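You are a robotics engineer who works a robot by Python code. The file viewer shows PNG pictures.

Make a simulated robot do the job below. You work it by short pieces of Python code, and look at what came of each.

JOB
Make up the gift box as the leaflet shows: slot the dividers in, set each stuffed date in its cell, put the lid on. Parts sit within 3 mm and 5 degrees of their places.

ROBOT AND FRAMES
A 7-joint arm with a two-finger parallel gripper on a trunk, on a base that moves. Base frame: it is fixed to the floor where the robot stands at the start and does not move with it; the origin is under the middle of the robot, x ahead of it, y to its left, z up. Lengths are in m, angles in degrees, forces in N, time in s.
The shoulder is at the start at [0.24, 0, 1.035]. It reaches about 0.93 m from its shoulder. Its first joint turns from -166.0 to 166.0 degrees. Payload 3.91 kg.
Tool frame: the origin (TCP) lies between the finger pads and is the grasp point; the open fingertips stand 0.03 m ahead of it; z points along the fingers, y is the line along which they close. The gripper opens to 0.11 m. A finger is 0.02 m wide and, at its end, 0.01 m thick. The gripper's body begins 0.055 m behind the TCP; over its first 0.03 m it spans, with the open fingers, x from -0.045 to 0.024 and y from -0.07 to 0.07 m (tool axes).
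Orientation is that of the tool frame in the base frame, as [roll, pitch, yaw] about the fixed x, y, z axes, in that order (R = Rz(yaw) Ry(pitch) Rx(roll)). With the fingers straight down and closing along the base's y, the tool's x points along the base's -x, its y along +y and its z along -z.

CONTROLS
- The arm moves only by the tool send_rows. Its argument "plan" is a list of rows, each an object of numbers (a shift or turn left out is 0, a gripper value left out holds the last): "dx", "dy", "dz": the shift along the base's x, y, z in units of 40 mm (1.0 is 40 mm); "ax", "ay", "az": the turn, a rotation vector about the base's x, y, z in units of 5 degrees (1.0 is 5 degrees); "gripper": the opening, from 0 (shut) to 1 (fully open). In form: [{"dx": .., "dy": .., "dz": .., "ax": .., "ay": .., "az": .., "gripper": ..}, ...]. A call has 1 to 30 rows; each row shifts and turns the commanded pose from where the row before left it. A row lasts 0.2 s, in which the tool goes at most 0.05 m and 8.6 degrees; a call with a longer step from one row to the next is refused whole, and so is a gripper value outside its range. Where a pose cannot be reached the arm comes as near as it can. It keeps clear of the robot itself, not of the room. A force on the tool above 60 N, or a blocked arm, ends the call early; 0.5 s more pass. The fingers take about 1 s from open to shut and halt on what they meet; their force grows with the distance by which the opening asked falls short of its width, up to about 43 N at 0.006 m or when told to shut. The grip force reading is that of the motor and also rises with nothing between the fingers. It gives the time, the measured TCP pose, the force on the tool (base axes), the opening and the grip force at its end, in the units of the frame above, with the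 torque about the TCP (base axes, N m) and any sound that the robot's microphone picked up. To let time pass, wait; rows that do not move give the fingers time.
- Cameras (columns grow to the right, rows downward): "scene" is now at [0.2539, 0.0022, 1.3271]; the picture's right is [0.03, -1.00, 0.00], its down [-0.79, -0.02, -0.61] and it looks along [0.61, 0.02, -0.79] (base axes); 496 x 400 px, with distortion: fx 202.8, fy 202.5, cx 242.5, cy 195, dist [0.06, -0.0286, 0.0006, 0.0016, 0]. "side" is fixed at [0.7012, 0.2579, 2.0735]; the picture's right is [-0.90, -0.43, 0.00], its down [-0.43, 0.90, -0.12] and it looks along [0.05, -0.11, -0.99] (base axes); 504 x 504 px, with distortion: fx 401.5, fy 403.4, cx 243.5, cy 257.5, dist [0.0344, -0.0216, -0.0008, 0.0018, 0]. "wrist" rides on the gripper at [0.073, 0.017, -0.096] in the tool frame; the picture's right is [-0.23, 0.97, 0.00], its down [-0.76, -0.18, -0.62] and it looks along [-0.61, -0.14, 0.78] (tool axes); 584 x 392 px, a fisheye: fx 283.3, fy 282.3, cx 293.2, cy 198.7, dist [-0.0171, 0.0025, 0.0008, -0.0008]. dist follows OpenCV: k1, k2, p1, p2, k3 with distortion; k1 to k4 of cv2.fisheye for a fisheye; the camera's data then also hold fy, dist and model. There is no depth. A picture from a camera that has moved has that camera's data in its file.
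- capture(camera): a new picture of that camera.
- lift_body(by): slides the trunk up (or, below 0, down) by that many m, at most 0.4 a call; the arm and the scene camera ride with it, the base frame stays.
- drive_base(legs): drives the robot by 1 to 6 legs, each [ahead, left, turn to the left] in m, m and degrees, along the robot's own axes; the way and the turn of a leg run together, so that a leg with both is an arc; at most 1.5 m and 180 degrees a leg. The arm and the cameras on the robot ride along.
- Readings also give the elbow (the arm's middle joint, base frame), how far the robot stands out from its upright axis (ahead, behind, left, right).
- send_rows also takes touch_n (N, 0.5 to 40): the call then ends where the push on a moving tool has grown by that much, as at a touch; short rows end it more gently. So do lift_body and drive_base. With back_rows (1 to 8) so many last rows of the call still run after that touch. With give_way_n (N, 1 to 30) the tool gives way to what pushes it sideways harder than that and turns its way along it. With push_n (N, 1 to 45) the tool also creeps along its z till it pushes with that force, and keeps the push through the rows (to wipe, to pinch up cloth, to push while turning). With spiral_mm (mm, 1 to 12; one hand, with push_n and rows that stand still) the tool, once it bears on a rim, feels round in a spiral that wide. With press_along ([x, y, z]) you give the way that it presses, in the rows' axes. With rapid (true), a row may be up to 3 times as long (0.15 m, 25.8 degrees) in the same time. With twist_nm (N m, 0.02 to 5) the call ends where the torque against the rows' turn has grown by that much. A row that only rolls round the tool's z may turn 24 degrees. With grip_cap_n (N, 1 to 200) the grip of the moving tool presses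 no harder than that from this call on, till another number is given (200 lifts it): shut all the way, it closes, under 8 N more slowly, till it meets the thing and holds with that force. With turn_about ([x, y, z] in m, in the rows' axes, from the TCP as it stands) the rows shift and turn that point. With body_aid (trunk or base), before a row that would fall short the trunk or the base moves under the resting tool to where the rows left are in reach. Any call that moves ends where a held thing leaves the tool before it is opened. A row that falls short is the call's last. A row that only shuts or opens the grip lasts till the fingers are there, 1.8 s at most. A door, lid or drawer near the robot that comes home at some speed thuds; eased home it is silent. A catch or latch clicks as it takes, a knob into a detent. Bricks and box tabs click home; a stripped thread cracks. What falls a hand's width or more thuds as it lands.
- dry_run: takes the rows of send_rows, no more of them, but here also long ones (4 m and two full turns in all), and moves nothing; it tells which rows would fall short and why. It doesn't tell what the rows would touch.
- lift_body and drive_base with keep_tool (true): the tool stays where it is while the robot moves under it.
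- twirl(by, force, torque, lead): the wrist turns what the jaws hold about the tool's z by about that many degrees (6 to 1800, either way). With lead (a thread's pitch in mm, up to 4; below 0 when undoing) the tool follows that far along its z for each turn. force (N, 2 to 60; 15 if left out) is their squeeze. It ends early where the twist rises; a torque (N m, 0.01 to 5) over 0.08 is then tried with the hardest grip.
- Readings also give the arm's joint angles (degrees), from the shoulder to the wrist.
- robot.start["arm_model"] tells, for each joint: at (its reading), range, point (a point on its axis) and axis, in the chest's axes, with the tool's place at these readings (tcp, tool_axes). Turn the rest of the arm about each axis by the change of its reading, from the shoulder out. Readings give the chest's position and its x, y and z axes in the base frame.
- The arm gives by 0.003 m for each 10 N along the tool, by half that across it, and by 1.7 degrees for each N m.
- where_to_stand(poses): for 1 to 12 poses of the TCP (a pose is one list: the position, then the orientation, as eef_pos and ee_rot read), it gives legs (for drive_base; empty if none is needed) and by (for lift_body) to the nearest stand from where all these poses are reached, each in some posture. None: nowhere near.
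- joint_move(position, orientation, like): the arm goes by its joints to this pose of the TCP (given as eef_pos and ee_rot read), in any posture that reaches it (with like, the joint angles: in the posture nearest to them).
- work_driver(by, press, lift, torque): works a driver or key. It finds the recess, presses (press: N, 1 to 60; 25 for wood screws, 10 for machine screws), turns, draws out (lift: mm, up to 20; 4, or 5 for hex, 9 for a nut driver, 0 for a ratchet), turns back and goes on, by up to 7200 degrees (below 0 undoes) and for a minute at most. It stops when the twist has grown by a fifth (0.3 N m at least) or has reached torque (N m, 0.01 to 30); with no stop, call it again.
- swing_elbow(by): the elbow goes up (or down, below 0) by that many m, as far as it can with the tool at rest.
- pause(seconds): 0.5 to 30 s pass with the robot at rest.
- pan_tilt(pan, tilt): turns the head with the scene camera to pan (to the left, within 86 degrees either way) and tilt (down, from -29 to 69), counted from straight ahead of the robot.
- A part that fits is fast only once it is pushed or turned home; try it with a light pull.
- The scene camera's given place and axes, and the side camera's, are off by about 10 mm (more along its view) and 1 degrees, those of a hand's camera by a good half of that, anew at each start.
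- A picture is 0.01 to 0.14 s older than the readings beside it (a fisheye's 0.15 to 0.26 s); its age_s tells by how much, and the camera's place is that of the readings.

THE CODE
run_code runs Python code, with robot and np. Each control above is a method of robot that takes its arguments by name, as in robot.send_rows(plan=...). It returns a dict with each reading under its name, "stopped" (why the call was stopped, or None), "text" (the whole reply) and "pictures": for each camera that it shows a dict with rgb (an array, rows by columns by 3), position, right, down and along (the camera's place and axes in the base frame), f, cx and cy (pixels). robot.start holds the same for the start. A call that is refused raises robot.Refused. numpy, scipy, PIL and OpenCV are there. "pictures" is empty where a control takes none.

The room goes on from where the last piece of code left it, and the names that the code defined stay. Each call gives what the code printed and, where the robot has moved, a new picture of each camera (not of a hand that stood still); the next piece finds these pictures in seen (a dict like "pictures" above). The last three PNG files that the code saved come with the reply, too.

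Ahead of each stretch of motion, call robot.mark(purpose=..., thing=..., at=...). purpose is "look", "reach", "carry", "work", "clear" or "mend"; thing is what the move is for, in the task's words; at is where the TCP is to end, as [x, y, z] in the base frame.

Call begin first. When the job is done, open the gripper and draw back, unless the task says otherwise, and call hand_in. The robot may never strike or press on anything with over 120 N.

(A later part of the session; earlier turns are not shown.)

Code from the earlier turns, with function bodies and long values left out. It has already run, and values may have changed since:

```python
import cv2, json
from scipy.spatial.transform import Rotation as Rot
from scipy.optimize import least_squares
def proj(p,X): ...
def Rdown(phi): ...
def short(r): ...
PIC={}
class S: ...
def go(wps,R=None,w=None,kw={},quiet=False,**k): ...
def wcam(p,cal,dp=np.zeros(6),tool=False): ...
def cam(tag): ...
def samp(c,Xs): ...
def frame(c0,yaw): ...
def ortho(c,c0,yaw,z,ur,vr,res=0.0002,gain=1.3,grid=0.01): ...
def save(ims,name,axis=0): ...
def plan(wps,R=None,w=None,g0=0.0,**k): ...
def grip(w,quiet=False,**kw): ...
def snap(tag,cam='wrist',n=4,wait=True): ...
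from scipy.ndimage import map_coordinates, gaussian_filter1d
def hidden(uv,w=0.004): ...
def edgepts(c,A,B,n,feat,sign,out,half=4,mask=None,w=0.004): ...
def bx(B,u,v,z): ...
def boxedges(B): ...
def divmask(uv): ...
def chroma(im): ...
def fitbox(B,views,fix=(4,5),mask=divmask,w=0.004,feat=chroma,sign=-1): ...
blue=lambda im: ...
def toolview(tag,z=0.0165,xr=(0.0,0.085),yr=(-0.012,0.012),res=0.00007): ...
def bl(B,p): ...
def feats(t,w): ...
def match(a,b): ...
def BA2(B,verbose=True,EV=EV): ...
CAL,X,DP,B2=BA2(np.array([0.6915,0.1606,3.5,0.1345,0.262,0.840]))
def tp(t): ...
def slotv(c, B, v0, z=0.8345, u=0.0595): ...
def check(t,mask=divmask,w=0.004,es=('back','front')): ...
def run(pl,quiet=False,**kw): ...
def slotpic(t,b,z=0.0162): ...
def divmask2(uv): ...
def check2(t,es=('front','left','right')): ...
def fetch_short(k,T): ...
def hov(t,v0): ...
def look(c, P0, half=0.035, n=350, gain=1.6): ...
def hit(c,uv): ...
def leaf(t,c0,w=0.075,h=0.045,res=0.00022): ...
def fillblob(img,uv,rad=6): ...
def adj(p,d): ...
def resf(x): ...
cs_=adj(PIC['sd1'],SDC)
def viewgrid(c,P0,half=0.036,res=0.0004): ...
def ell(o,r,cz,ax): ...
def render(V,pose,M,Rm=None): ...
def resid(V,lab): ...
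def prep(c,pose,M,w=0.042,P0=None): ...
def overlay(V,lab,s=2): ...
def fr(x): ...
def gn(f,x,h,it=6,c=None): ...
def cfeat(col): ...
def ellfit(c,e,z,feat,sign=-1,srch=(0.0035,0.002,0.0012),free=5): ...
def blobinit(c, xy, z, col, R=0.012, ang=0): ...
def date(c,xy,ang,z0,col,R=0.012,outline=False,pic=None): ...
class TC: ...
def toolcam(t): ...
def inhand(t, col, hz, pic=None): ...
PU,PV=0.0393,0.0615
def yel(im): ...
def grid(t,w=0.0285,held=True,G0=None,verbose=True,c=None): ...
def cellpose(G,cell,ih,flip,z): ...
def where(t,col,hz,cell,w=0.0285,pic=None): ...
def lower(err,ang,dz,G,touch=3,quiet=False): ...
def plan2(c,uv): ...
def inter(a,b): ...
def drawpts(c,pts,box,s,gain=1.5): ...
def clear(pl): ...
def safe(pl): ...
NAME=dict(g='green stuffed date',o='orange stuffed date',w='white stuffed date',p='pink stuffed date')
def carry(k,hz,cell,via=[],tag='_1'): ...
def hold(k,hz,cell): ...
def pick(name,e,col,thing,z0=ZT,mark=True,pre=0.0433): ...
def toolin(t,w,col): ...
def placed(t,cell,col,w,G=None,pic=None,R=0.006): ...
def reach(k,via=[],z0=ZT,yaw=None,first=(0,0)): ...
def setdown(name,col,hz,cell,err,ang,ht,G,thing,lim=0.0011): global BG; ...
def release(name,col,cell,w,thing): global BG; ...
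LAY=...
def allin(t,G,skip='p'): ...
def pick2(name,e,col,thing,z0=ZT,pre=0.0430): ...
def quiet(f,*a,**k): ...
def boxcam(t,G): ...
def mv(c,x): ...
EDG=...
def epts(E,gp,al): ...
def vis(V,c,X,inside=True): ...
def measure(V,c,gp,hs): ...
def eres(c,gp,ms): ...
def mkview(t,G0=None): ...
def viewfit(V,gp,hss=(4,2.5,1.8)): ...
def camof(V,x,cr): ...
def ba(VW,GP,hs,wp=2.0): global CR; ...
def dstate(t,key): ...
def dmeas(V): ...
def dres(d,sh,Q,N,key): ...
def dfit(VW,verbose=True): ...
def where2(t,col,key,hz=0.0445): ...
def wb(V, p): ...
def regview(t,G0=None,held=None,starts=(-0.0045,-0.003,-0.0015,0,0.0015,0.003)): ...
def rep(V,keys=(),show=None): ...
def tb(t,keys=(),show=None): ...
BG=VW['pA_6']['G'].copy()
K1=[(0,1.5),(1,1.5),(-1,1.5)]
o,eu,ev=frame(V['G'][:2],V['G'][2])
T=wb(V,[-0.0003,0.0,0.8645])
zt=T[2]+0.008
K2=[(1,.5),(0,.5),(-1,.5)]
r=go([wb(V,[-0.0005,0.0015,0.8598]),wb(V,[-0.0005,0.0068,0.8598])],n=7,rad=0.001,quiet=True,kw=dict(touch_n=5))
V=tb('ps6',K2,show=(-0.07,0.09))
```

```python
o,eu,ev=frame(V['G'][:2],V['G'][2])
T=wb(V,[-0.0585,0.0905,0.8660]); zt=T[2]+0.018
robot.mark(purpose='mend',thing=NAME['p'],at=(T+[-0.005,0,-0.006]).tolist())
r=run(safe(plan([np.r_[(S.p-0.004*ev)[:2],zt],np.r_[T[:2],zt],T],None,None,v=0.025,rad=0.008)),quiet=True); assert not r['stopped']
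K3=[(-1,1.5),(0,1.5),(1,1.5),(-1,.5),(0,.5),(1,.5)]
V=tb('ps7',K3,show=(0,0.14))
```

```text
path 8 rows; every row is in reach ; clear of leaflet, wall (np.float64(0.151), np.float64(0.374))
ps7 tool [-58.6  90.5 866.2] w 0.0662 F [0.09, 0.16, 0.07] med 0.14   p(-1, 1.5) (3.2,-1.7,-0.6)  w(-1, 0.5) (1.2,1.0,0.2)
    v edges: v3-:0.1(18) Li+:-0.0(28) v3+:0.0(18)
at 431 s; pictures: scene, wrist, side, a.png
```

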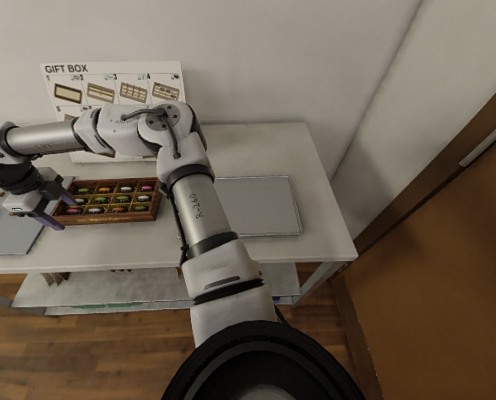

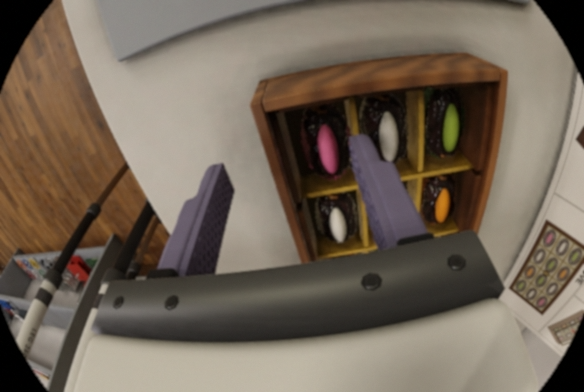

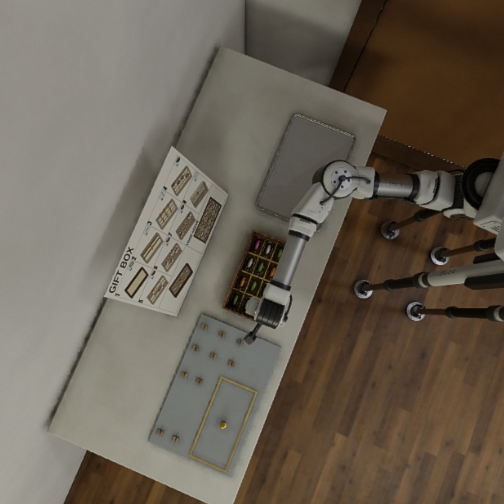

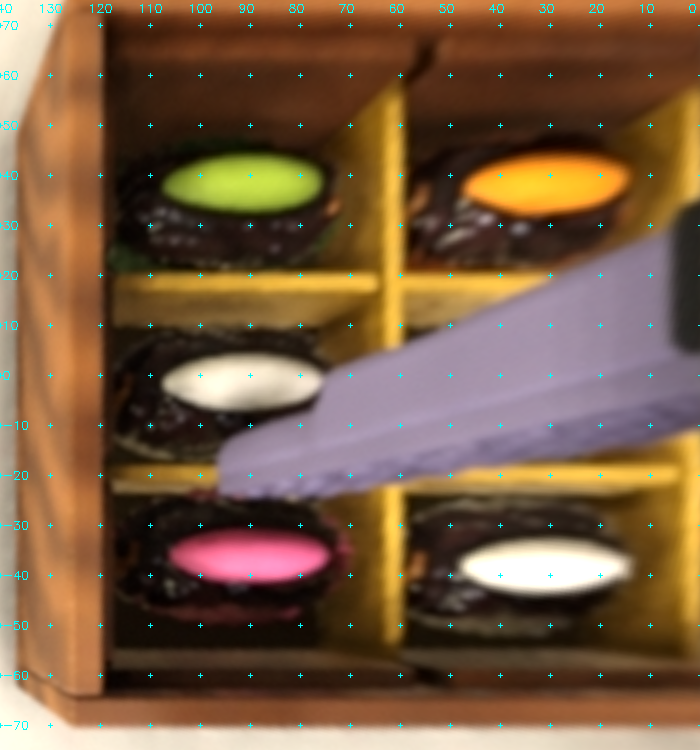

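```python
r=go([wb(V,[-0.0588,0.0905,0.8600]),wb(V,[-0.0632,0.0905,0.8600])],n=8,rad=0.0008,quiet=True,kw=dict(touch_n=4.5)); print(r['stopped'])
V=tb('ps8',K3,show=(0,0.14))
```

```text
None
ps8 tool [-63.5  90.9 859.8] w 0.0662 F [0.47, 0.03, -0.1] med 0.23   p(-1, 1.5) (1.0,-2.0,-0.2)  w(0, 1.5) (-1.3,-0.6,0.3)  w(-1, 0.5) (1.3,1.2,0.5)  o(1, 0.5) (-1.2,1.0,1.5)
    v edges: v3-:0.0(17) Li+:0.0(28) v3+:0.0(18)
at 433 s; pictures: scene, wrist, side, a.png
```

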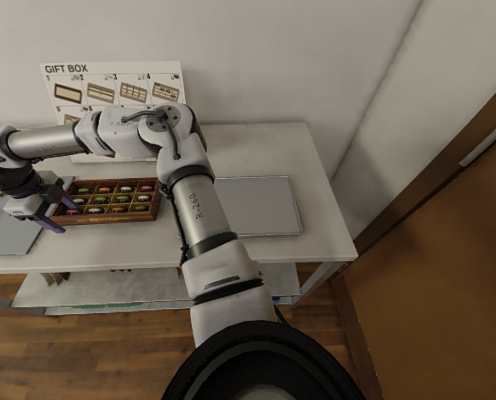

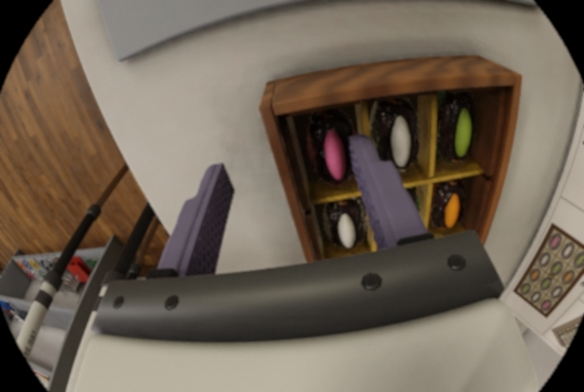

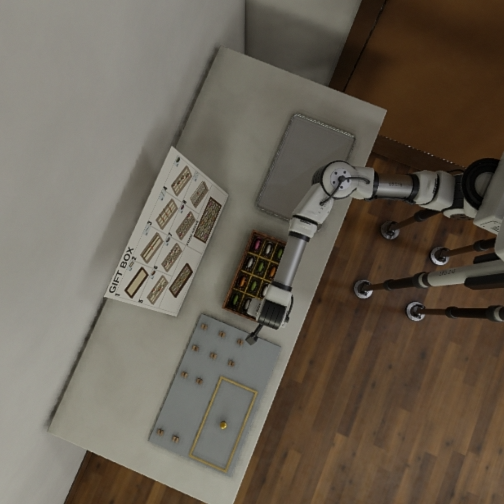

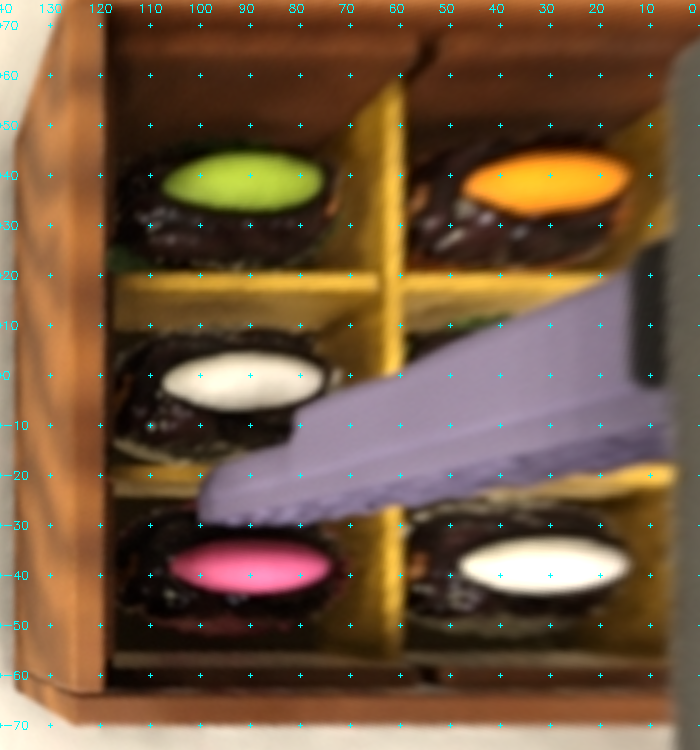

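```python
o,eu,ev=frame(V['G'][:2],V['G'][2])
robot.mark(purpose='clear',thing=NAME['p'],at=[S.p[0],S.p[1],0.905])
r=run(safe(plan([S.p+0.0015*eu+[0,0,0.012],S.p+0.0015*eu+[0,0,0.045]],None,None,v=0.025,rad=0.004)),quiet=True); assert not r['stopped']
V=tb('ps9',list(LAY),show=(-0.04,0.14)); print(S.p, BG)
snap('sd9',cam='side',n=8); snap('sc9',cam='scene',n=8)
```

```text
path 4 rows; every row is in reach ; clear of leaflet, wall (np.float64(0.207), np.float64(0.437))
ps9 tool [-62.6  90.7 904.9] w 0.0662 F [-0.02, 0.31, 0.13] med 0.14   w(0, 1.5) (-1.5,-0.5,-0.6)  p(-1, 1.5) (0.9,-1.9,-0.1)  w(-1, 0.5) (1.2,1.1,-0.1)
    v edges: v3-:0.1(18) Li+:-0.1(28) v2+:0.1(9) v3+:-0.1(19)
[0.6305 0.2488 0.9046] [0.6994 0.1593 4.4786 0.8252]
at 435 s; pictures: scene, wrist, side, a.png
```

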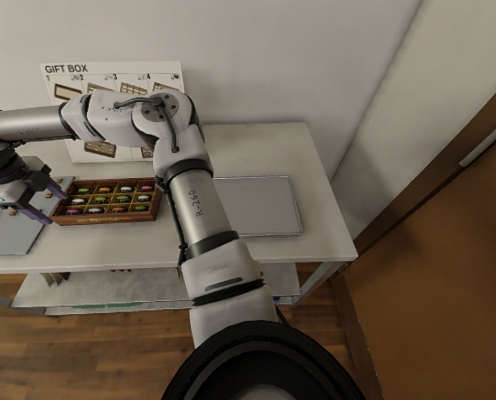

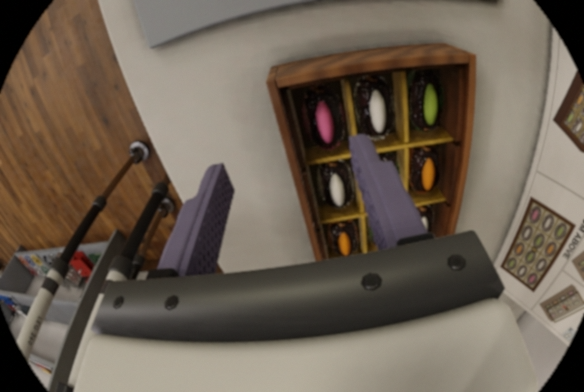

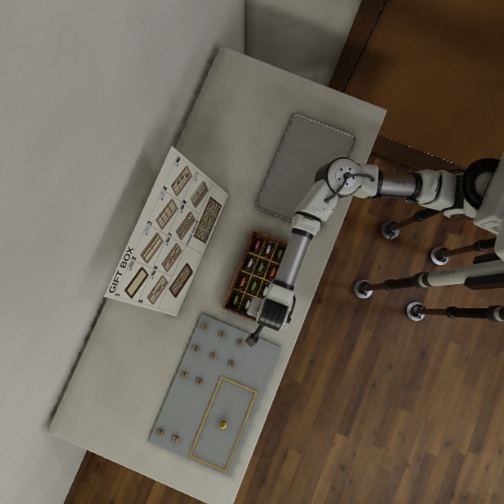

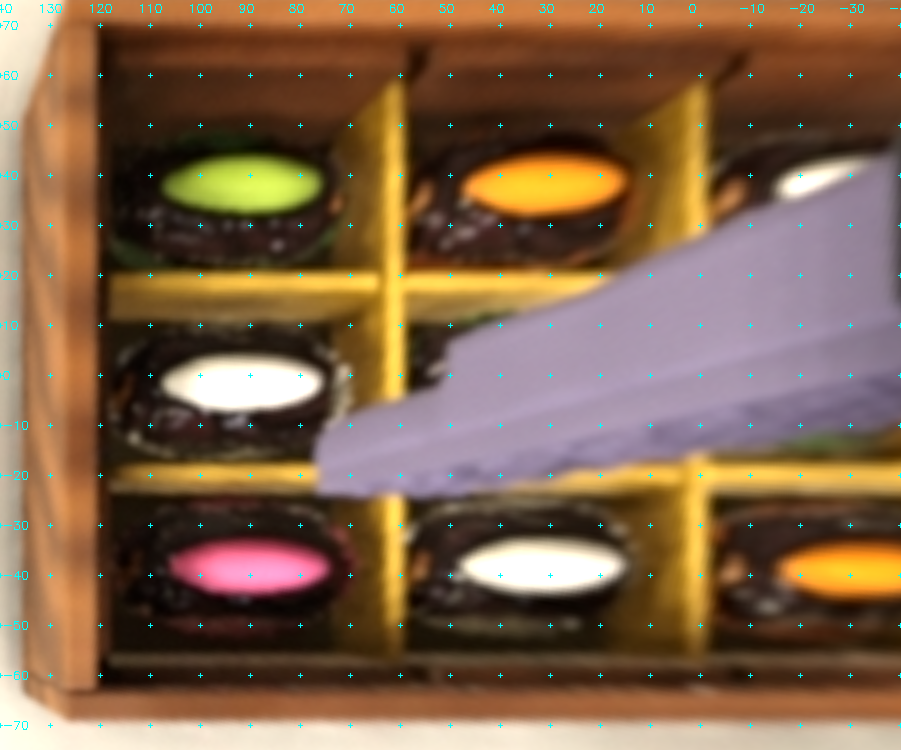

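```python
robot.mark(purpose='reach',thing='lid',at=[0.600,0.6024,0.845])
r=robot.drive_base(legs=[[0.600-S.p[0]+0.001,0.6024-S.p[1],0]]); short(r); S.last=r; S.p=np.array(r['eef_pos']); yw=r['ee_rot'][2]; S.R=Rdown(yw)
snap('L1',n=8); snap('sdL',cam='side',n=10); snap('scL',cam='scene',n=8)
save(ortho(cam('L1'),(0.600,0.6024),3.5,0.811,(-0.08,0.08),(-0.145,0.145),0.00025,gain=1.3),'a.png')
```

```text
{'stopped': None, 'time_s': 438.5, 'eef_pos': [0.5999, 0.6044, 0.9045], 'ee_rot': [-179.9, -0.1, 94.5], 'force': [0.7, -1.2, 0.3], 'moment': [-0.03, 0.0, 0.03], 'opening': 0.0662, 'grip_force': 0.1, 'joint angles': [-16.4, 104.0, -95.7, 79.7, -75.2, 87.0, 0.5]}
at 439 s; pictures: scene, wrist, side, a.png
```

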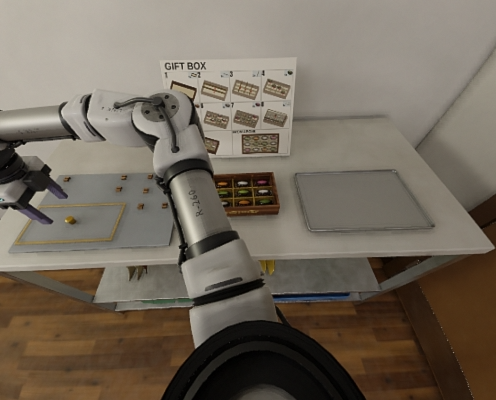

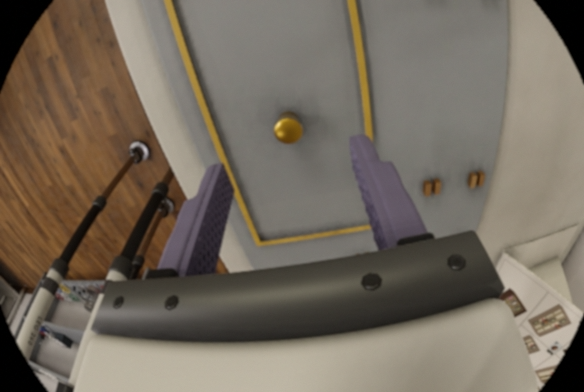

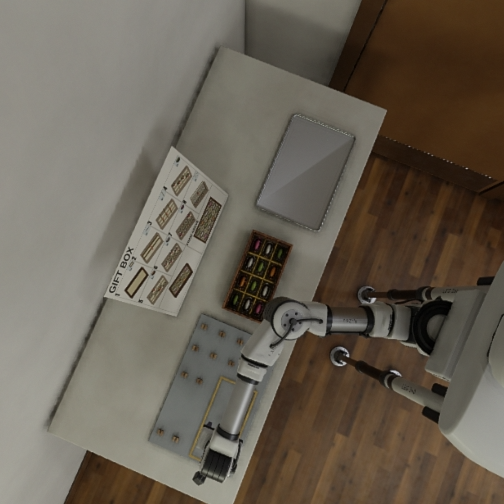

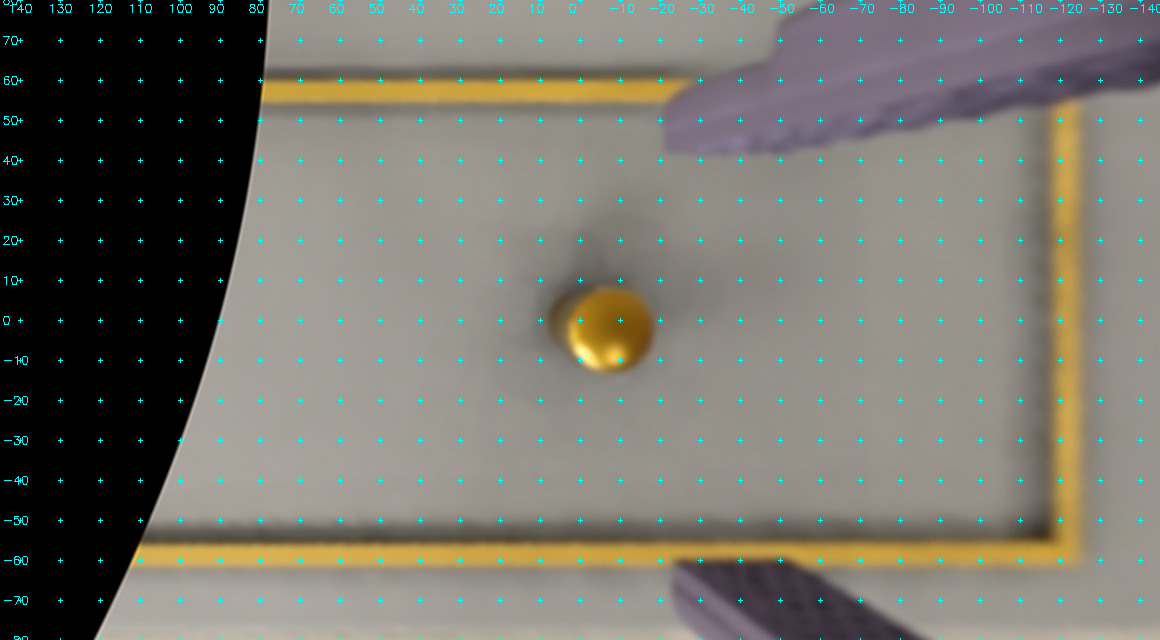

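```python
def crop(im,c,h,s=12,g=1.3):
    x,y=int(round(c[0])),int(round(c[1])); return np.clip(cv2.resize(np.asarray(im,np.float32)[y-h:y+h,x-h:x+h],None,fx=s,fy=s,interpolation=cv2.INTER_CUBIC)*g,0,255).astype(np.uint8)
K=[0.5995,0.6015,0.822]
save(np.concatenate([crop(PIC['L1']['rgb'],proj(cam('L1'),K)[0],28,9),crop(PIC['scL']['rgb'],proj(PIC['scL'],K)[0],14,18,1.6)],1),'a.png')
cs=dict(cs_); cs['rgb']=PIC['sdL']['rgb']
save(ortho(cs,BG[:2],BG[2],0.830,(-0.085,0.085),(-0.15,0.15),0.00025,gain=2.2,grid=0),'b.png')
# centroids of the fillings
pts={}
for key,cl in LAY.items():
    p=bx(BG,key[0]*0.03875,key[1]*0.061,0.831)[:2]
    for it in range(5):
        o,eu,ev=frame(p,BG[2]); us=np.arange(-0.012,0.01201,0.0003); vs=np.arange(-0.023,0.02301,0.0003)
        Xs=o+us[:,None,None]*eu+vs[None,:,None]*ev+[0,0,0.831]; im=samp(cs,Xs); f={'g':im[...,1],'w':im[...,1],'o':im[...,0],'p':im[...,0]}[cl]
        m=(us[:,None]/0.012)**2+(vs[None,:]/0.023)**2<1; w_=np.clip(f-0.5*f[m].max(),0,None)*m; p=(Xs*w_[...,None]).sum((0,1))[:2]/w_.sum()
    pts[key]=bl(BG,[*p,0])[:2]
A=np.array(list(pts.values())); N=np.array([[k_[0]*0.03875,k_[1]*0.061] for k_ in pts]); 
WR={(1,1.5):(-1.3,-0.5),(1,.5):(-1.2,1.0),(1,-.5):(-1.5,-0.6),(1,-1.5):(-1.5,-0.2),(0,1.5):(-1.4,-0.6),(0,.5):(0.8,0.6),(0,-.5):(1.8,-0.4),(0,-1.5):(0,0.2),(-1,1.5):(0.9,-1.9),(-1,.5):(1.2,1.1),(-1,-.5):(0.6,-0.3),(-1,-1.5):(0.7,-0.5)}
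Wp=np.array([[k_[0]*PU+WR[k_][0]*1e-3,k_[1]*PV+WR[k_][1]*1e-3] for k_ in pts])
def sim(x,P): a=x[2]; return (P@np.array([[np.cos(a),np.sin(a)],[-np.sin(a),np.cos(a)]]))*(1+x[3])+x[:2]
x=least_squares(lambda x:(sim(x,A)-Wp).ravel(),np.zeros(4)).x; print('side->wrist',x)
for k_,a,w_,n_ in zip(pts,sim(x,A),Wp,N): print(LAY[k_],k_,'side',np.round((a-n_)*1e3,1),'wrist',np.round((w_-n_)*1e3,1))
```

```text
side->wrist [ 0.     -0.0037  0.0048  0.0068]
g (1, 1.5) side [-1.3 -1.7] wrist [-0.8  0.3]
o (1, 0.5) side [-1.2  3. ] wrist [-0.6  1.3]
w (1, -0.5) side [-1.5 -2.2] wrist [-0.9 -0.9]
p (1, -1.5) side [-0.8 -1.5] wrist [-0.9 -1. ]
w (0, 1.5) side [-2.  -0.5] wrist [-1.4  0.1]
g (0, 0.5) side [ 0.7 -0.8] wrist [0.8 0.9]
g (0, -0.5) side [ 1.7 -0.8] wrist [ 1.8 -0.7]
w (0, -1.5) side [0.4 0.3] wrist [ 0.  -0.5]
p (-1, 1.5) side [0.5 0.5] wrist [ 0.3 -1.1]
w (-1, 0.5) side [1.1 4. ] wrist [0.6 1.3]
o (-1, -0.5) side [0.8 0. ] wrist [ 0.1 -0.6]
g (-1, -1.5) side [ 0.9 -2.4] wrist [ 0.1 -1.3]
at 439 s; pictures: a.png, b.png
```

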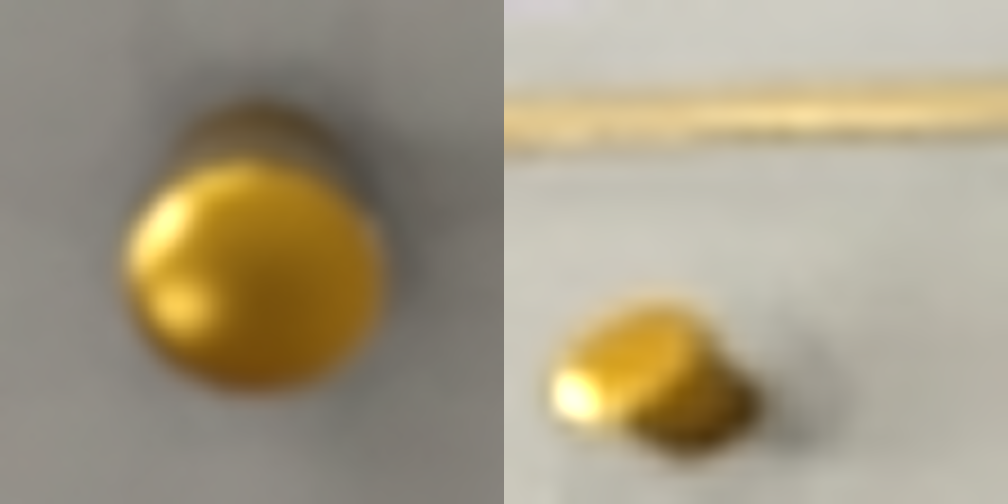

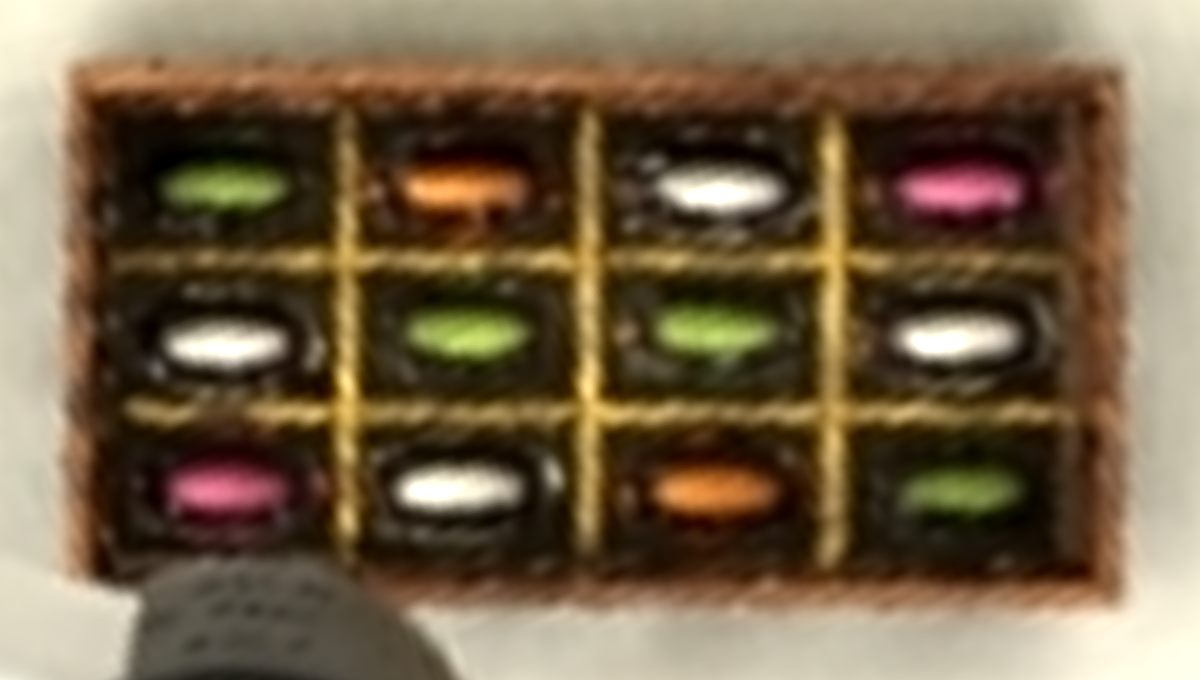

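```python
def gold(im): return im[...,0]-im[...,2]
def lidpts(Lp,dims,uv):
    R=Rot.from_rotvec([Lp[4],Lp[5],0]).as_matrix()@Rot.from_euler('z',Lp[2],degrees=True).as_matrix()
    return np.c_[uv,np.zeros(len(uv))]@R.T+[Lp[0],Lp[1],Lp[3]]
def lidmeas(c,t,Lp,dims,hs,w):
    W,L,fw=dims; out=[]; rgb=np.asarray(c['rgb'],np.float32)
    for ax,sg in((0,1),(0,-1),(1,-1),(1,1)):
        al=np.arange(-0.112,0.1121,0.004) if ax==0 else np.arange(-0.05,0.0501,0.004)
        for io_ in(1,-1):
            uv=np.zeros((len(al),2)); uv[:,1-ax]=al; uv[:,ax]=sg*((W,L)[ax]/2-(0 if io_>0 else fw)); X=lidpts(Lp,dims,uv); px=proj(c,X)
            ok=~hidden(px,w) if c['model']=='fisheye' else np.ones(len(px),bool)
            if ok.sum()<3: continue
            uv,px=uv[ok],px[ok]; tg=proj(c,lidpts(Lp,dims,uv+np.eye(2)[1-ax]*1e-4))-px; tg/=np.linalg.norm(tg,axis=1)[:,None]; nn=np.c_[-tg[:,1],tg[:,0]]
            nn*=np.sign((nn*(proj(c,lidpts(Lp,dims,uv+np.eye(2)[ax]*1e-4*sg*io_))-px)).sum(1))[:,None]
            s=np.arange(-8,8.01,0.1); f=0
            for kk in(-2,-1,0,1,2):
                Q=(px[:,None]+nn[:,None]*s[None,:,None]+kk*tg[:,None]).astype(np.float32); f=f+gold(cv2.remap(rgb,Q[...,0],Q[...,1],cv2.INTER_CUBIC))/5
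            g=-gaussian_filter1d(f,5,order=1,axis=1)*10; g[:,np.abs(s)>hs]=-1; j=g.argmax(1); good=(np.abs(s[j])<hs-0.15)&(g.max(1)>4)
            if good.sum()>2: out.append((ax,sg,io_,uv[good][:,1-ax],(px+nn*s[j][:,None])[good],nn[good]))
    return out
def lidres(c,Lp,dims,ms):
    o_=[]
    for ax,sg,io_,al,q,nn in ms:
        uv=np.zeros((len(al),2)); uv[:,1-ax]=al; uv[:,ax]=sg*(dims[ax]/2-(0 if io_>0 else dims[2])); o_.append(((q-proj(c,lidpts(Lp,dims,uv)))*nn).sum(1))
    return np.concatenate(o_)
def lidfit(c,t,Lp,dims,free,w):
    p=np.r_[Lp,dims]; sc=np.array([1e-3,1e-3,.3,1e-3,3e-3,3e-3,1e-3,1e-3,1e-3])
    for hs in(5,3,2):
        ms=lidmeas(c,t,p[:6],p[6:],hs,w)
        def rs(x):
            q=p.copy(); q[free]=x; return lidres(c,q[:6],q[6:],ms)
        so=least_squares(rs,p[free],loss='cauchy',f_scale=0.3,x_scale=sc[free]); p[free]=so.x
    print('  lid',np.array2string(p,precision=5),'n',[(m[0],m[1],m[2],len(m[3])) for m in ms],'med %.2f'%np.median(np.abs(so.fun))); return p
def knobfit(c,xy,z,r=0.0098):
    return ellfit(c,[xy[0],xy[1],0,r,r],z,lambda im:np.sqrt(np.clip(im[...,0]-im[...,2],0,None)+3))
pl1=lidfit(cam('L1'),'L1',[0.5995,0.6014,3.5,0.811,0,0],[0.1215,0.248,0.006],[0,1,2,6,8],0.066)
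print(knobfit(cam('L1'),pl1[:2],0.826)[:2])
T=np.r_[pl1[:2],0.866]
r=run(safe(plan([T+[0,0,0.02],T],Rdown(pl1[2]+90),0.036,v=0.02,rad=0.01)),quiet=True); assert not r['stopped']
snap('L2',n=8); pl2=lidfit(cam('L2'),'L2',pl1[:6],pl1[6:],[0,1,2,6,8],0.036); print(knobfit(cam('L2'),pl1[:2],0.826)[:2]); print(tp('L2')[0],S.p,S.last['opening'])
save(ortho(cam('L2'),pl2[:2],pl2[2],0.811,(-0.08,0.08),(-0.145,0.145),0.00025,gain=1.3),'a.png')
```

```text
lid [0.5995  0.60215 3.59778 0.811   0.      0.      0.12124 0.248   0.00534] n [(0, 1, 1, 24), (0, 1, -1, 23), (0, -1, 1, 43), (0, -1, -1, 45), (1, -1, 1, 25), (1, -1, -1, 24)] med 0.10
(array([  0.5995,   0.6021, 175.1557,  -0.    ,  -0.    ]), np.float64(0.8461732029914977))
  path 4 rows; every row is in reach ; clear of leaflet, wall (np.float64(0.215), np.float64(0.447))
  lid [0.6003  0.6039  3.57603 0.811   0.      0.      0.12077 0.248   0.00525] n [(0, 1, 1, 35), (0, 1, -1, 31), (0, -1, 1, 31), (0, -1, -1, 30)] med 0.09
(array([  0.5954,   0.6116, -69.4831,   0.0098,  -0.0008]), np.float64(0.06163638057274173))
[0.601  0.601  0.8651] [0.5995 0.6021 0.866 ] 0.0356
at 441 s; pictures: scene, wrist, side, a.png
```

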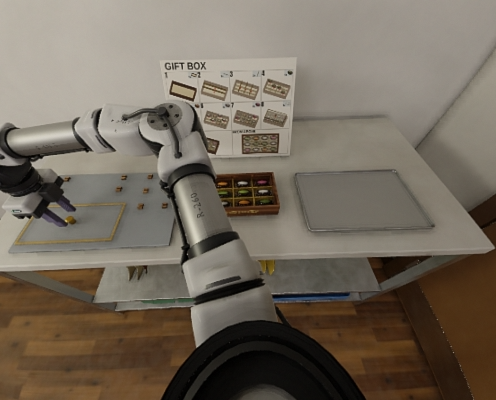

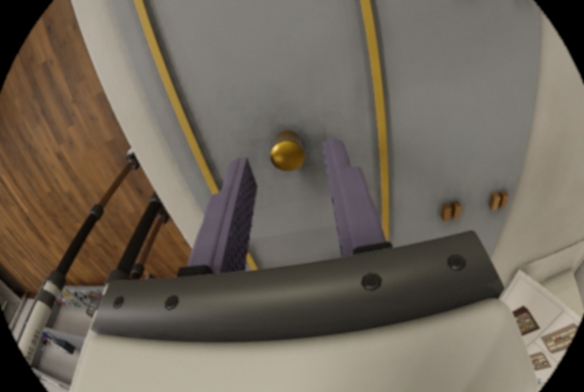

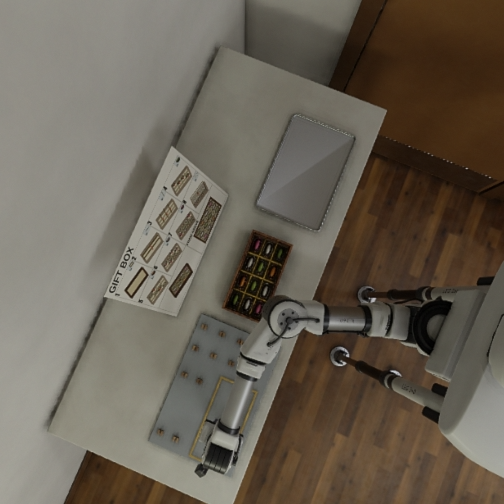

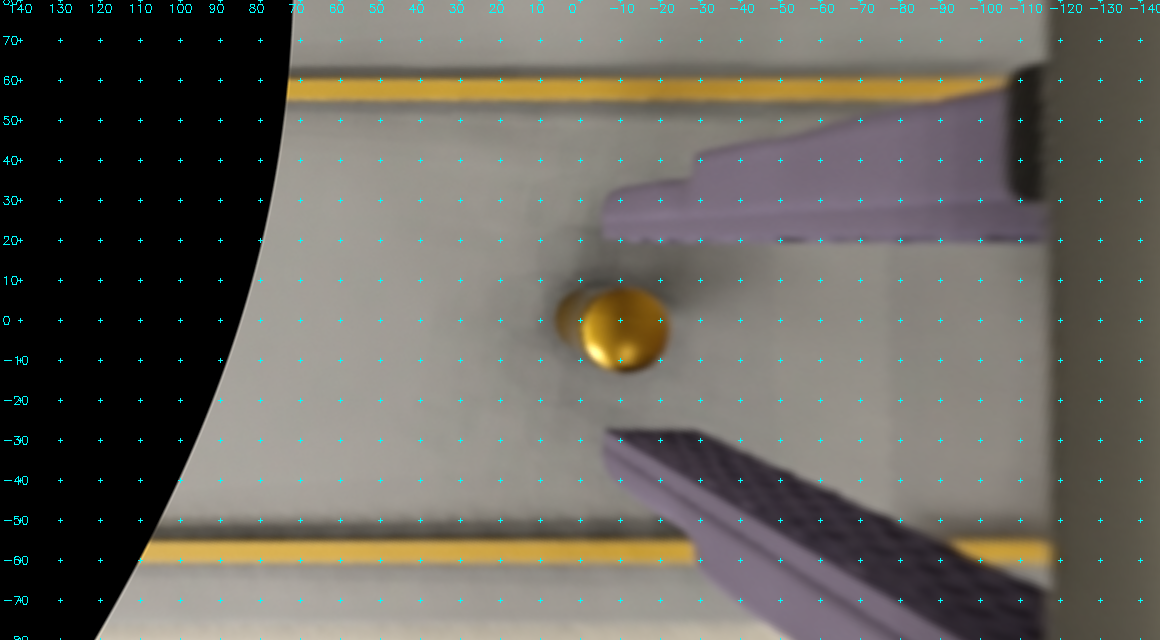

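```python
a,_=tp('L2'); tgt=np.array([0.6003,0.6022]); T=np.r_[S.p[:2]+0.8*(tgt-a[:2]),0.8455]
r=go([np.r_[T[:2],0.858],T],n=5,rad=0.003,quiet=True,kw=dict(touch_n=6)); print(r['stopped'])
snap('L3',n=6); print(tp('L3')[0],S.last['mean force']); pl3=lidfit(cam('L3'),'L3',pl1[:6],pl1[6:],[0,2,3],0.036)
r=grip(0,quiet=True,grip_cap_n=25); print(r['opening'],r['grip_force'],r['force'],r['moment'])
snap('L4',n=6); print(tp('L4')[0],S.last['mean force'],S.last['opening'],S.last['grip_force']); pl4=lidfit(cam('L4'),'L4',pl1[:6],pl1[6:],[0,2,3],0.019)
save(np.concatenate([ortho(cam(t),pl1[:2],pl1[2],0.8277,(-0.03,0.03),(-0.03,0.03),0.00012,gain=1.5,grid=0.005) for t in('L3','L4')],1),'a.png')
```

```text
None
[0.6005 0.603  0.8452] [0.23, -0.17, 0.02]
  lid [0.60036 0.60215 3.5632  0.81118 0.      0.      0.12124 0.248   0.00534] n [(0, 1, 1, 35), (0, 1, -1, 31), (0, -1, 1, 32), (0, -1, -1, 30)] med 0.10
0.0182 23.4 [1.3, -0.7, -0.1] [-0.01, 0.0, -0.01]
[0.6005 0.603  0.8453] [-0.44, -0.06, -0.27] 0.0181 23.1
  lid [0.60036 0.60215 3.56969 0.81115 0.      0.      0.12124 0.248   0.00534] n [(0, 1, 1, 39), (0, 1, -1, 39), (0, -1, 1, 36), (0, -1, -1, 33)] med 0.10
at 445 s; pictures: scene, wrist, side, a.png
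```

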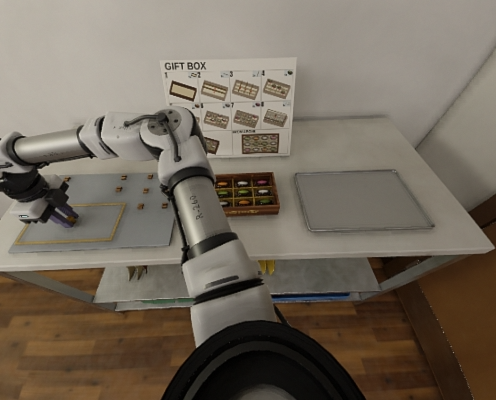

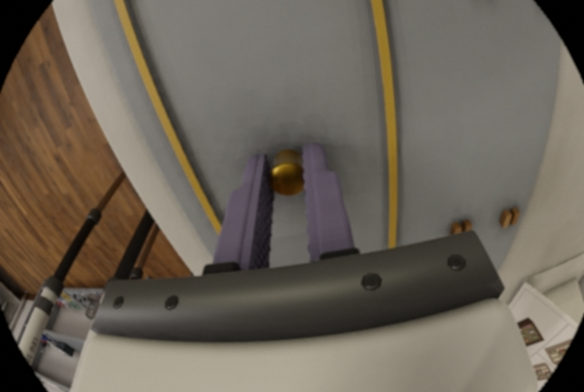

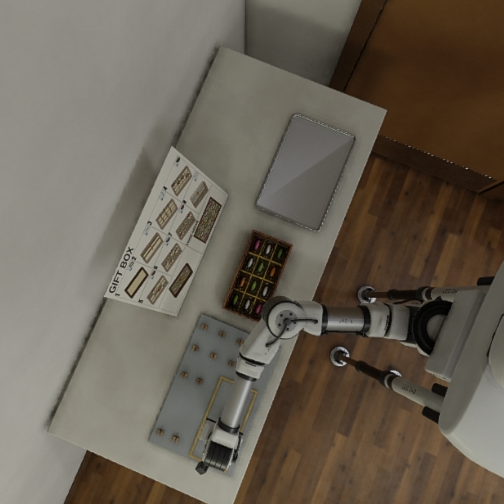

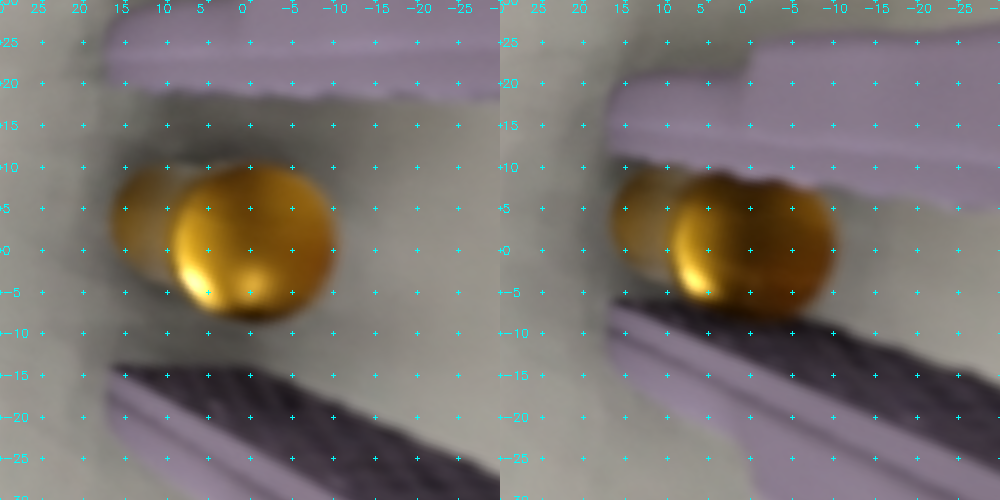

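```python
def boxworld(V):
    a,R=tp(V['t']); Rb=R@V['R'].T; yaw=np.degrees(np.arctan2(Rb[1,0],Rb[0,0])); o,eu,ev=frame((0,0),yaw); return np.r_[(a-V['p'][0]*eu-V['p'][1]*ev)[:2],yaw]
BW=np.array([boxworld(regview(t,starts=(-0.003,-0.001))) for t in('ps5','ps6','ps9')]); print(BW); BW=BW[:2].mean(0)
robot.mark(purpose='carry',thing='lid',at=[BW[0],BW[1],0.876])
def flipcam(t):  # camera in a frame with x=tool y (u), y=tool x (v), z=-tool z
    c=wcam(PIC[t],CAL,tool=True); M=np.array([[0,1,0],[1,0,0],[0,0,-1.]])
    for k_ in('position','right','down','along'): c[k_]=M@c[k_]
    return c
LD=pl1[6:].copy()
h0=lidfit(flipcam('L4'),'L4',[0,-0.0012,0,-0.0341,0,0],LD,[0,2,3,4,5],0.019)
r=go([S.p+[0,0,0.012]],n=4,quiet=True); print(r['stopped'])
snap('L5',n=6); print(S.last['mean force'],S.last['opening'],S.last['grip_force'],S.last['moment']); h1=lidfit(flipcam('L5'),'L5',h0[:6],LD,[0,2,3,4,5],0.019)
save(np.concatenate([ortho(flipcam(t),(0,0),0,-0.0176,(-0.03,0.03),(-0.03,0.03),0.00012,gain=1.5,grid=0.005) for t in('L4','L5')],1),'a.png')
```

```text
[[0.6999 0.1632 4.5196]
 [0.7    0.1635 4.5503]
 [0.6997 0.1629 4.5348]]
  lid [ 0.00013 -0.0012  -0.12381 -0.03444  0.0008   0.01488  0.12124  0.248    0.00534] n [(0, 1, 1, 40), (0, 1, -1, 39), (0, -1, 1, 36), (0, -1, -1, 33)] med 0.10
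None
[0.43, 0.41, -1.83] 0.0181 23.3 [0.0, 0.0, -0.01]
  lid [-0.00001 -0.0012  -0.09406 -0.03431 -0.0001   0.01087  0.12124  0.248    0.00534] n [(0, 1, 1, 39), (0, 1, -1, 39), (0, -1, 1, 36), (0, -1, -1, 33)] med 0.19
at 447 s; pictures: scene, wrist, side, a.png
```

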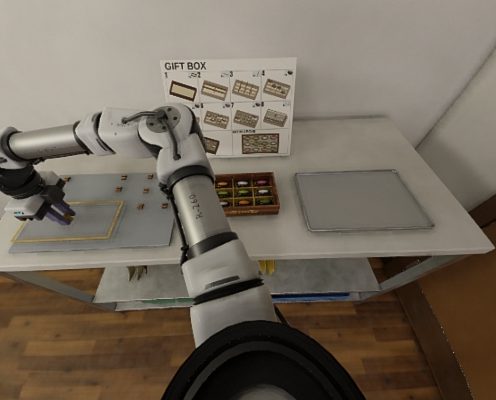

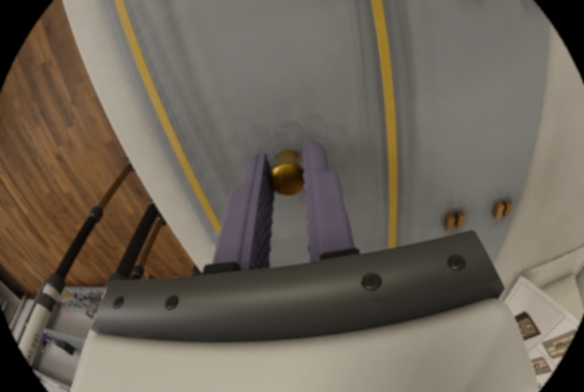

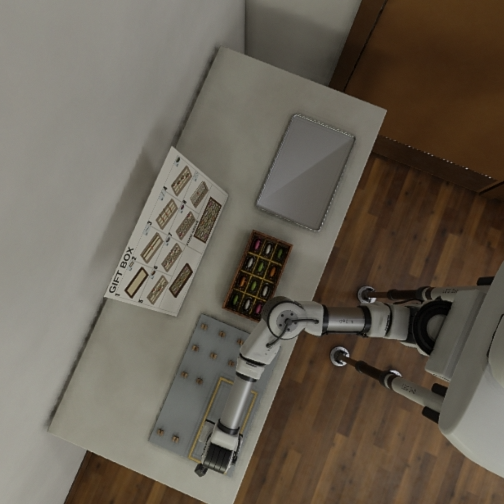

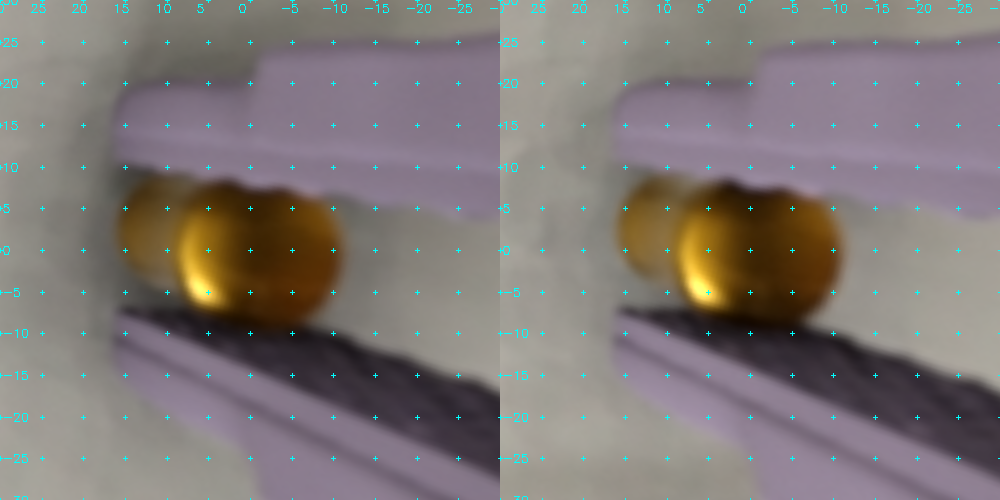

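```python
T=bx(BW,0,0.0013,0.8895)
r=run(safe(plan([np.r_[S.p[:2],0.910],np.r_[T[:2],0.910],T],Rdown(BW[2]+90.1),v=0.03,rad=0.025,rot=(0.1,0.8))),quiet=True); assert not r['stopped'],r['stopped']
snap('L6',n=8); print(S.last['mean force'],S.last['opening'],S.last['grip_force'],tp('L6')[0],S.p)
h2=lidfit(flipcam('L6'),'L6',[0,-0.0013,-0.1,-0.0343,0,0],LD,[0,2,3,4],0.019)
save(ortho(cam('L6'),BW[:2],BW[2],0.842,(-0.08,0.08),(-0.145,0.145),0.00022,gain=1.5),'a.png')
```

```text
path 19 rows; every row is in reach ; clear of leaflet, wall (np.float64(0.16), np.float64(0.373))
[-0.08, -0.12, -1.67] 0.0181 22.8 [0.7009 0.1635 0.8897] [0.6998 0.1647 0.8895]
  lid [-0.00013 -0.0013  -0.14171 -0.03421  0.00076  0.       0.12124  0.248    0.00534] n [(0, 1, 1, 39), (0, 1, -1, 39), (0, -1, 1, 36), (0, -1, -1, 33)] med 0.19
at 451 s; pictures: scene, wrist, side, a.png
```

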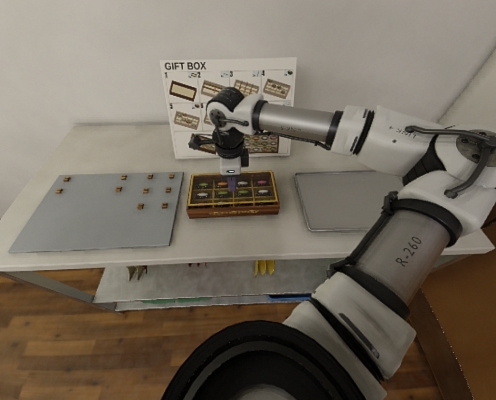

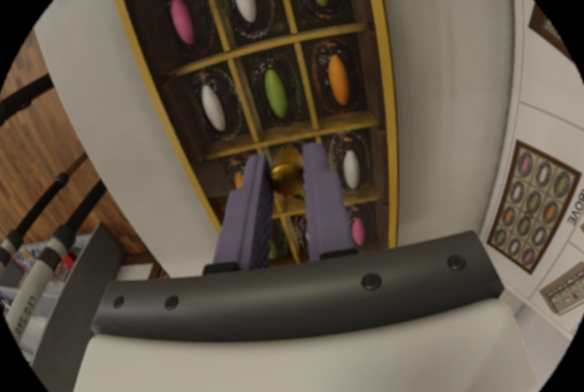

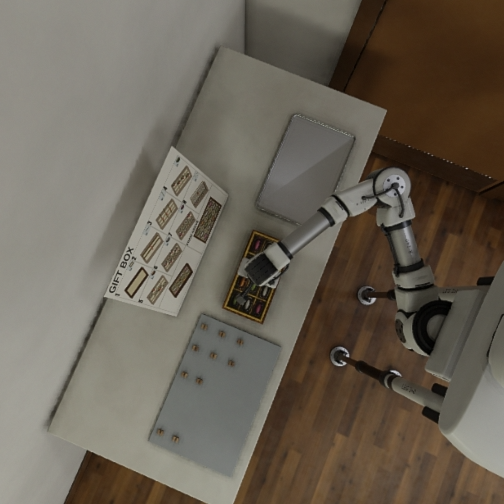

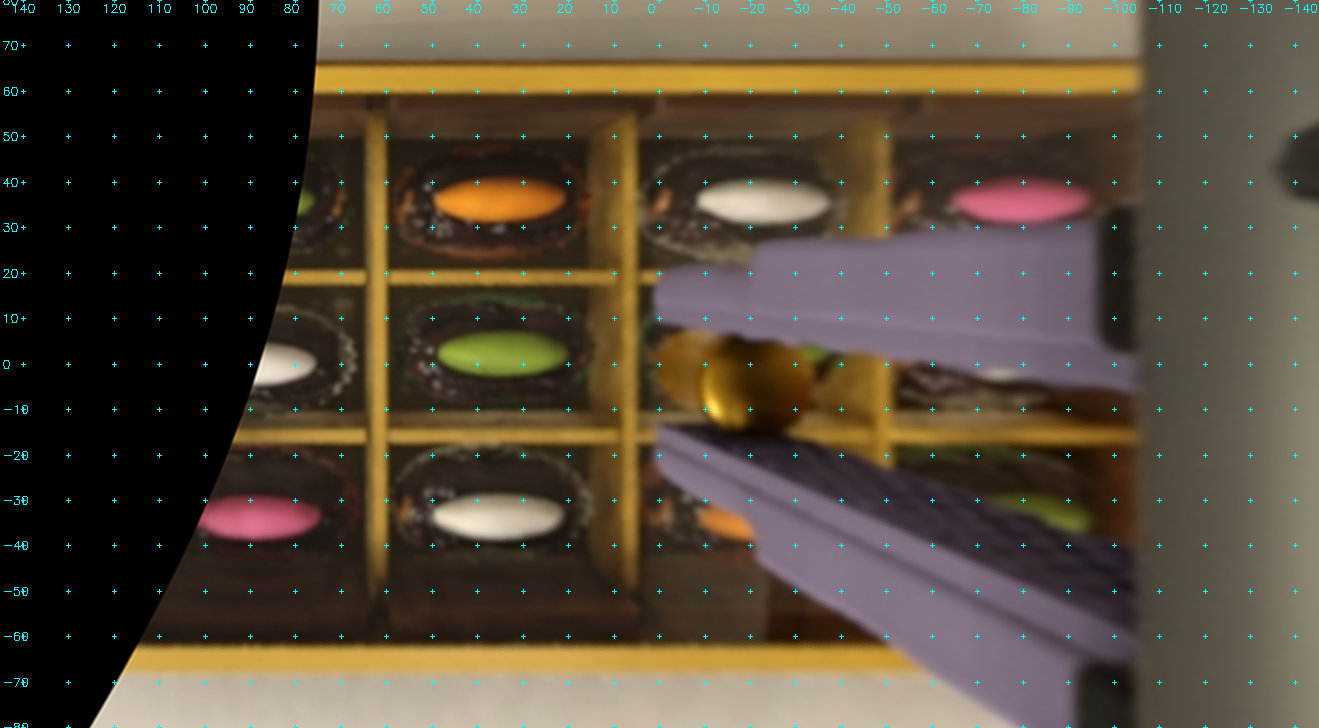

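```python
def regsub(t,kinds,G0=None,held=None,starts=(-0.003,-0.0015,0,0.0015)):
    global measure
    m0=measure
    measure=lambda V,c,gp,hs:[m for m in m0(V,c,gp,hs) if kinds(EDG[m[0]])]
    try: return regview(t,G0=G0,held=held,starts=starts)
    finally: measure=m0
isd=lambda E:E[6]=='d'
isr=lambda E:E[6]!='d' or E[0]==1
def tyaw(V): return np.degrees(np.arctan2(V['R'][1,0],V['R'][0,0]))-90
for t in('ps5','ps6'):
    A=regsub(t,isd,starts=(-0.001,)); B=regsub(t,isr,starts=(-0.001,)); print(t,'dividers',np.round(A['p']*1e3,2),'%.2f'%tyaw(A),' rim',np.round(B['p']*1e3,2),'%.2f'%tyaw(B))
BG=np.r_[0.7,0.162,4.5,0.825]
def lidoff(t):
    V=regsub(t,isd,held=True); h=quiet(lidfit,flipcam(t),t,[0,-0.0013,-0.1,-0.0343,0,0],LD,[0,2,3,4],0.019)
    p=V['p']+V['R']@np.array([h[1],h[0],-h[3]]); yaw=tyaw(V)+h[2]
    print(t,'lid centre in the box: u %.2f v %.2f top z %.1f yaw %.2f; pitch in hand %.2f'%(p[0]*1e3,p[1]*1e3,p[2]*1e3,yaw,np.degrees(h[4])),'med %.2f'%V['med'],'F',S.last['mean force'],'M',S.last['moment']); return V,p,yaw
V,p,yaw=lidoff('L6'); rep(V,list(LAY)); print(V['G'],V['x'])
```

```text
ps5 dividers [ -0.89   0.24 863.62] 0.28  rim [ -0.75   0.27 863.67] 0.19
ps6 dividers [ -0.53   7.04 860.3 ] 0.25  rim [ -0.46   7.07 860.3 ] 0.18
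L6 lid centre in the box: u 1.32 v -0.65 top z 855.6 yaw 0.01; pitch in hand 0.04 med 0.11 F [-0.08, -0.12, -1.67] M [-0.03, 0.0, 0.0]
L6 tool [  1.4   0.7 889.8] w 0.0181 F [-0.08, -0.12, -1.67] med 0.11   o(1, 0.5) (-1.2,1.3,1.5)  w(1, -0.5) (-1.9,-0.8,-2.5)  g(0, 0.5) (0.9,0.5,0.3)  w(-1, 0.5) (1.2,1.6,0.8)
    v edges: v1-:-0.2(4) v2-:-0.1(18) v3-:-0.0(27) v1+:0.2(4) v2+:-0.2(18) v3+:-0.0(12)
[0.6994 0.1615 4.5824 0.8246] [-0.0004 -0.0012  0.0001 -0.0005 -0.0006  0.0007]
at 451 s; pictures: none, as the robot has not moved
```

```python
o,eu,ev=frame(BW[:2],BW[2])
def corr(p,yaw,dz,g=1.0,n=3,**kw):
    T=S.p-g*(p[0]+0.0001)*eu-g*p[1]*ev-[0,0,dz]
    return go([T],Rot.from_euler('z',-(yaw-0.08)*g,degrees=True)*S.R,n=n,quiet=True,kw=kw)
r=corr(p,yaw,0.0042,g=0.9,touch_n=4.5); print(r['stopped'])
snap('L7',n=6); V,p,yaw=lidoff('L7')
```

```text
None
L7 lid centre in the box: u 0.30 v 0.46 top z 851.4 yaw 0.07; pitch in hand -0.18 med 0.14 F [0.17, 0.06, -1.35] M [0.01, -0.02, -0.01]
at 453 s; pictures: scene, wrist, side
```

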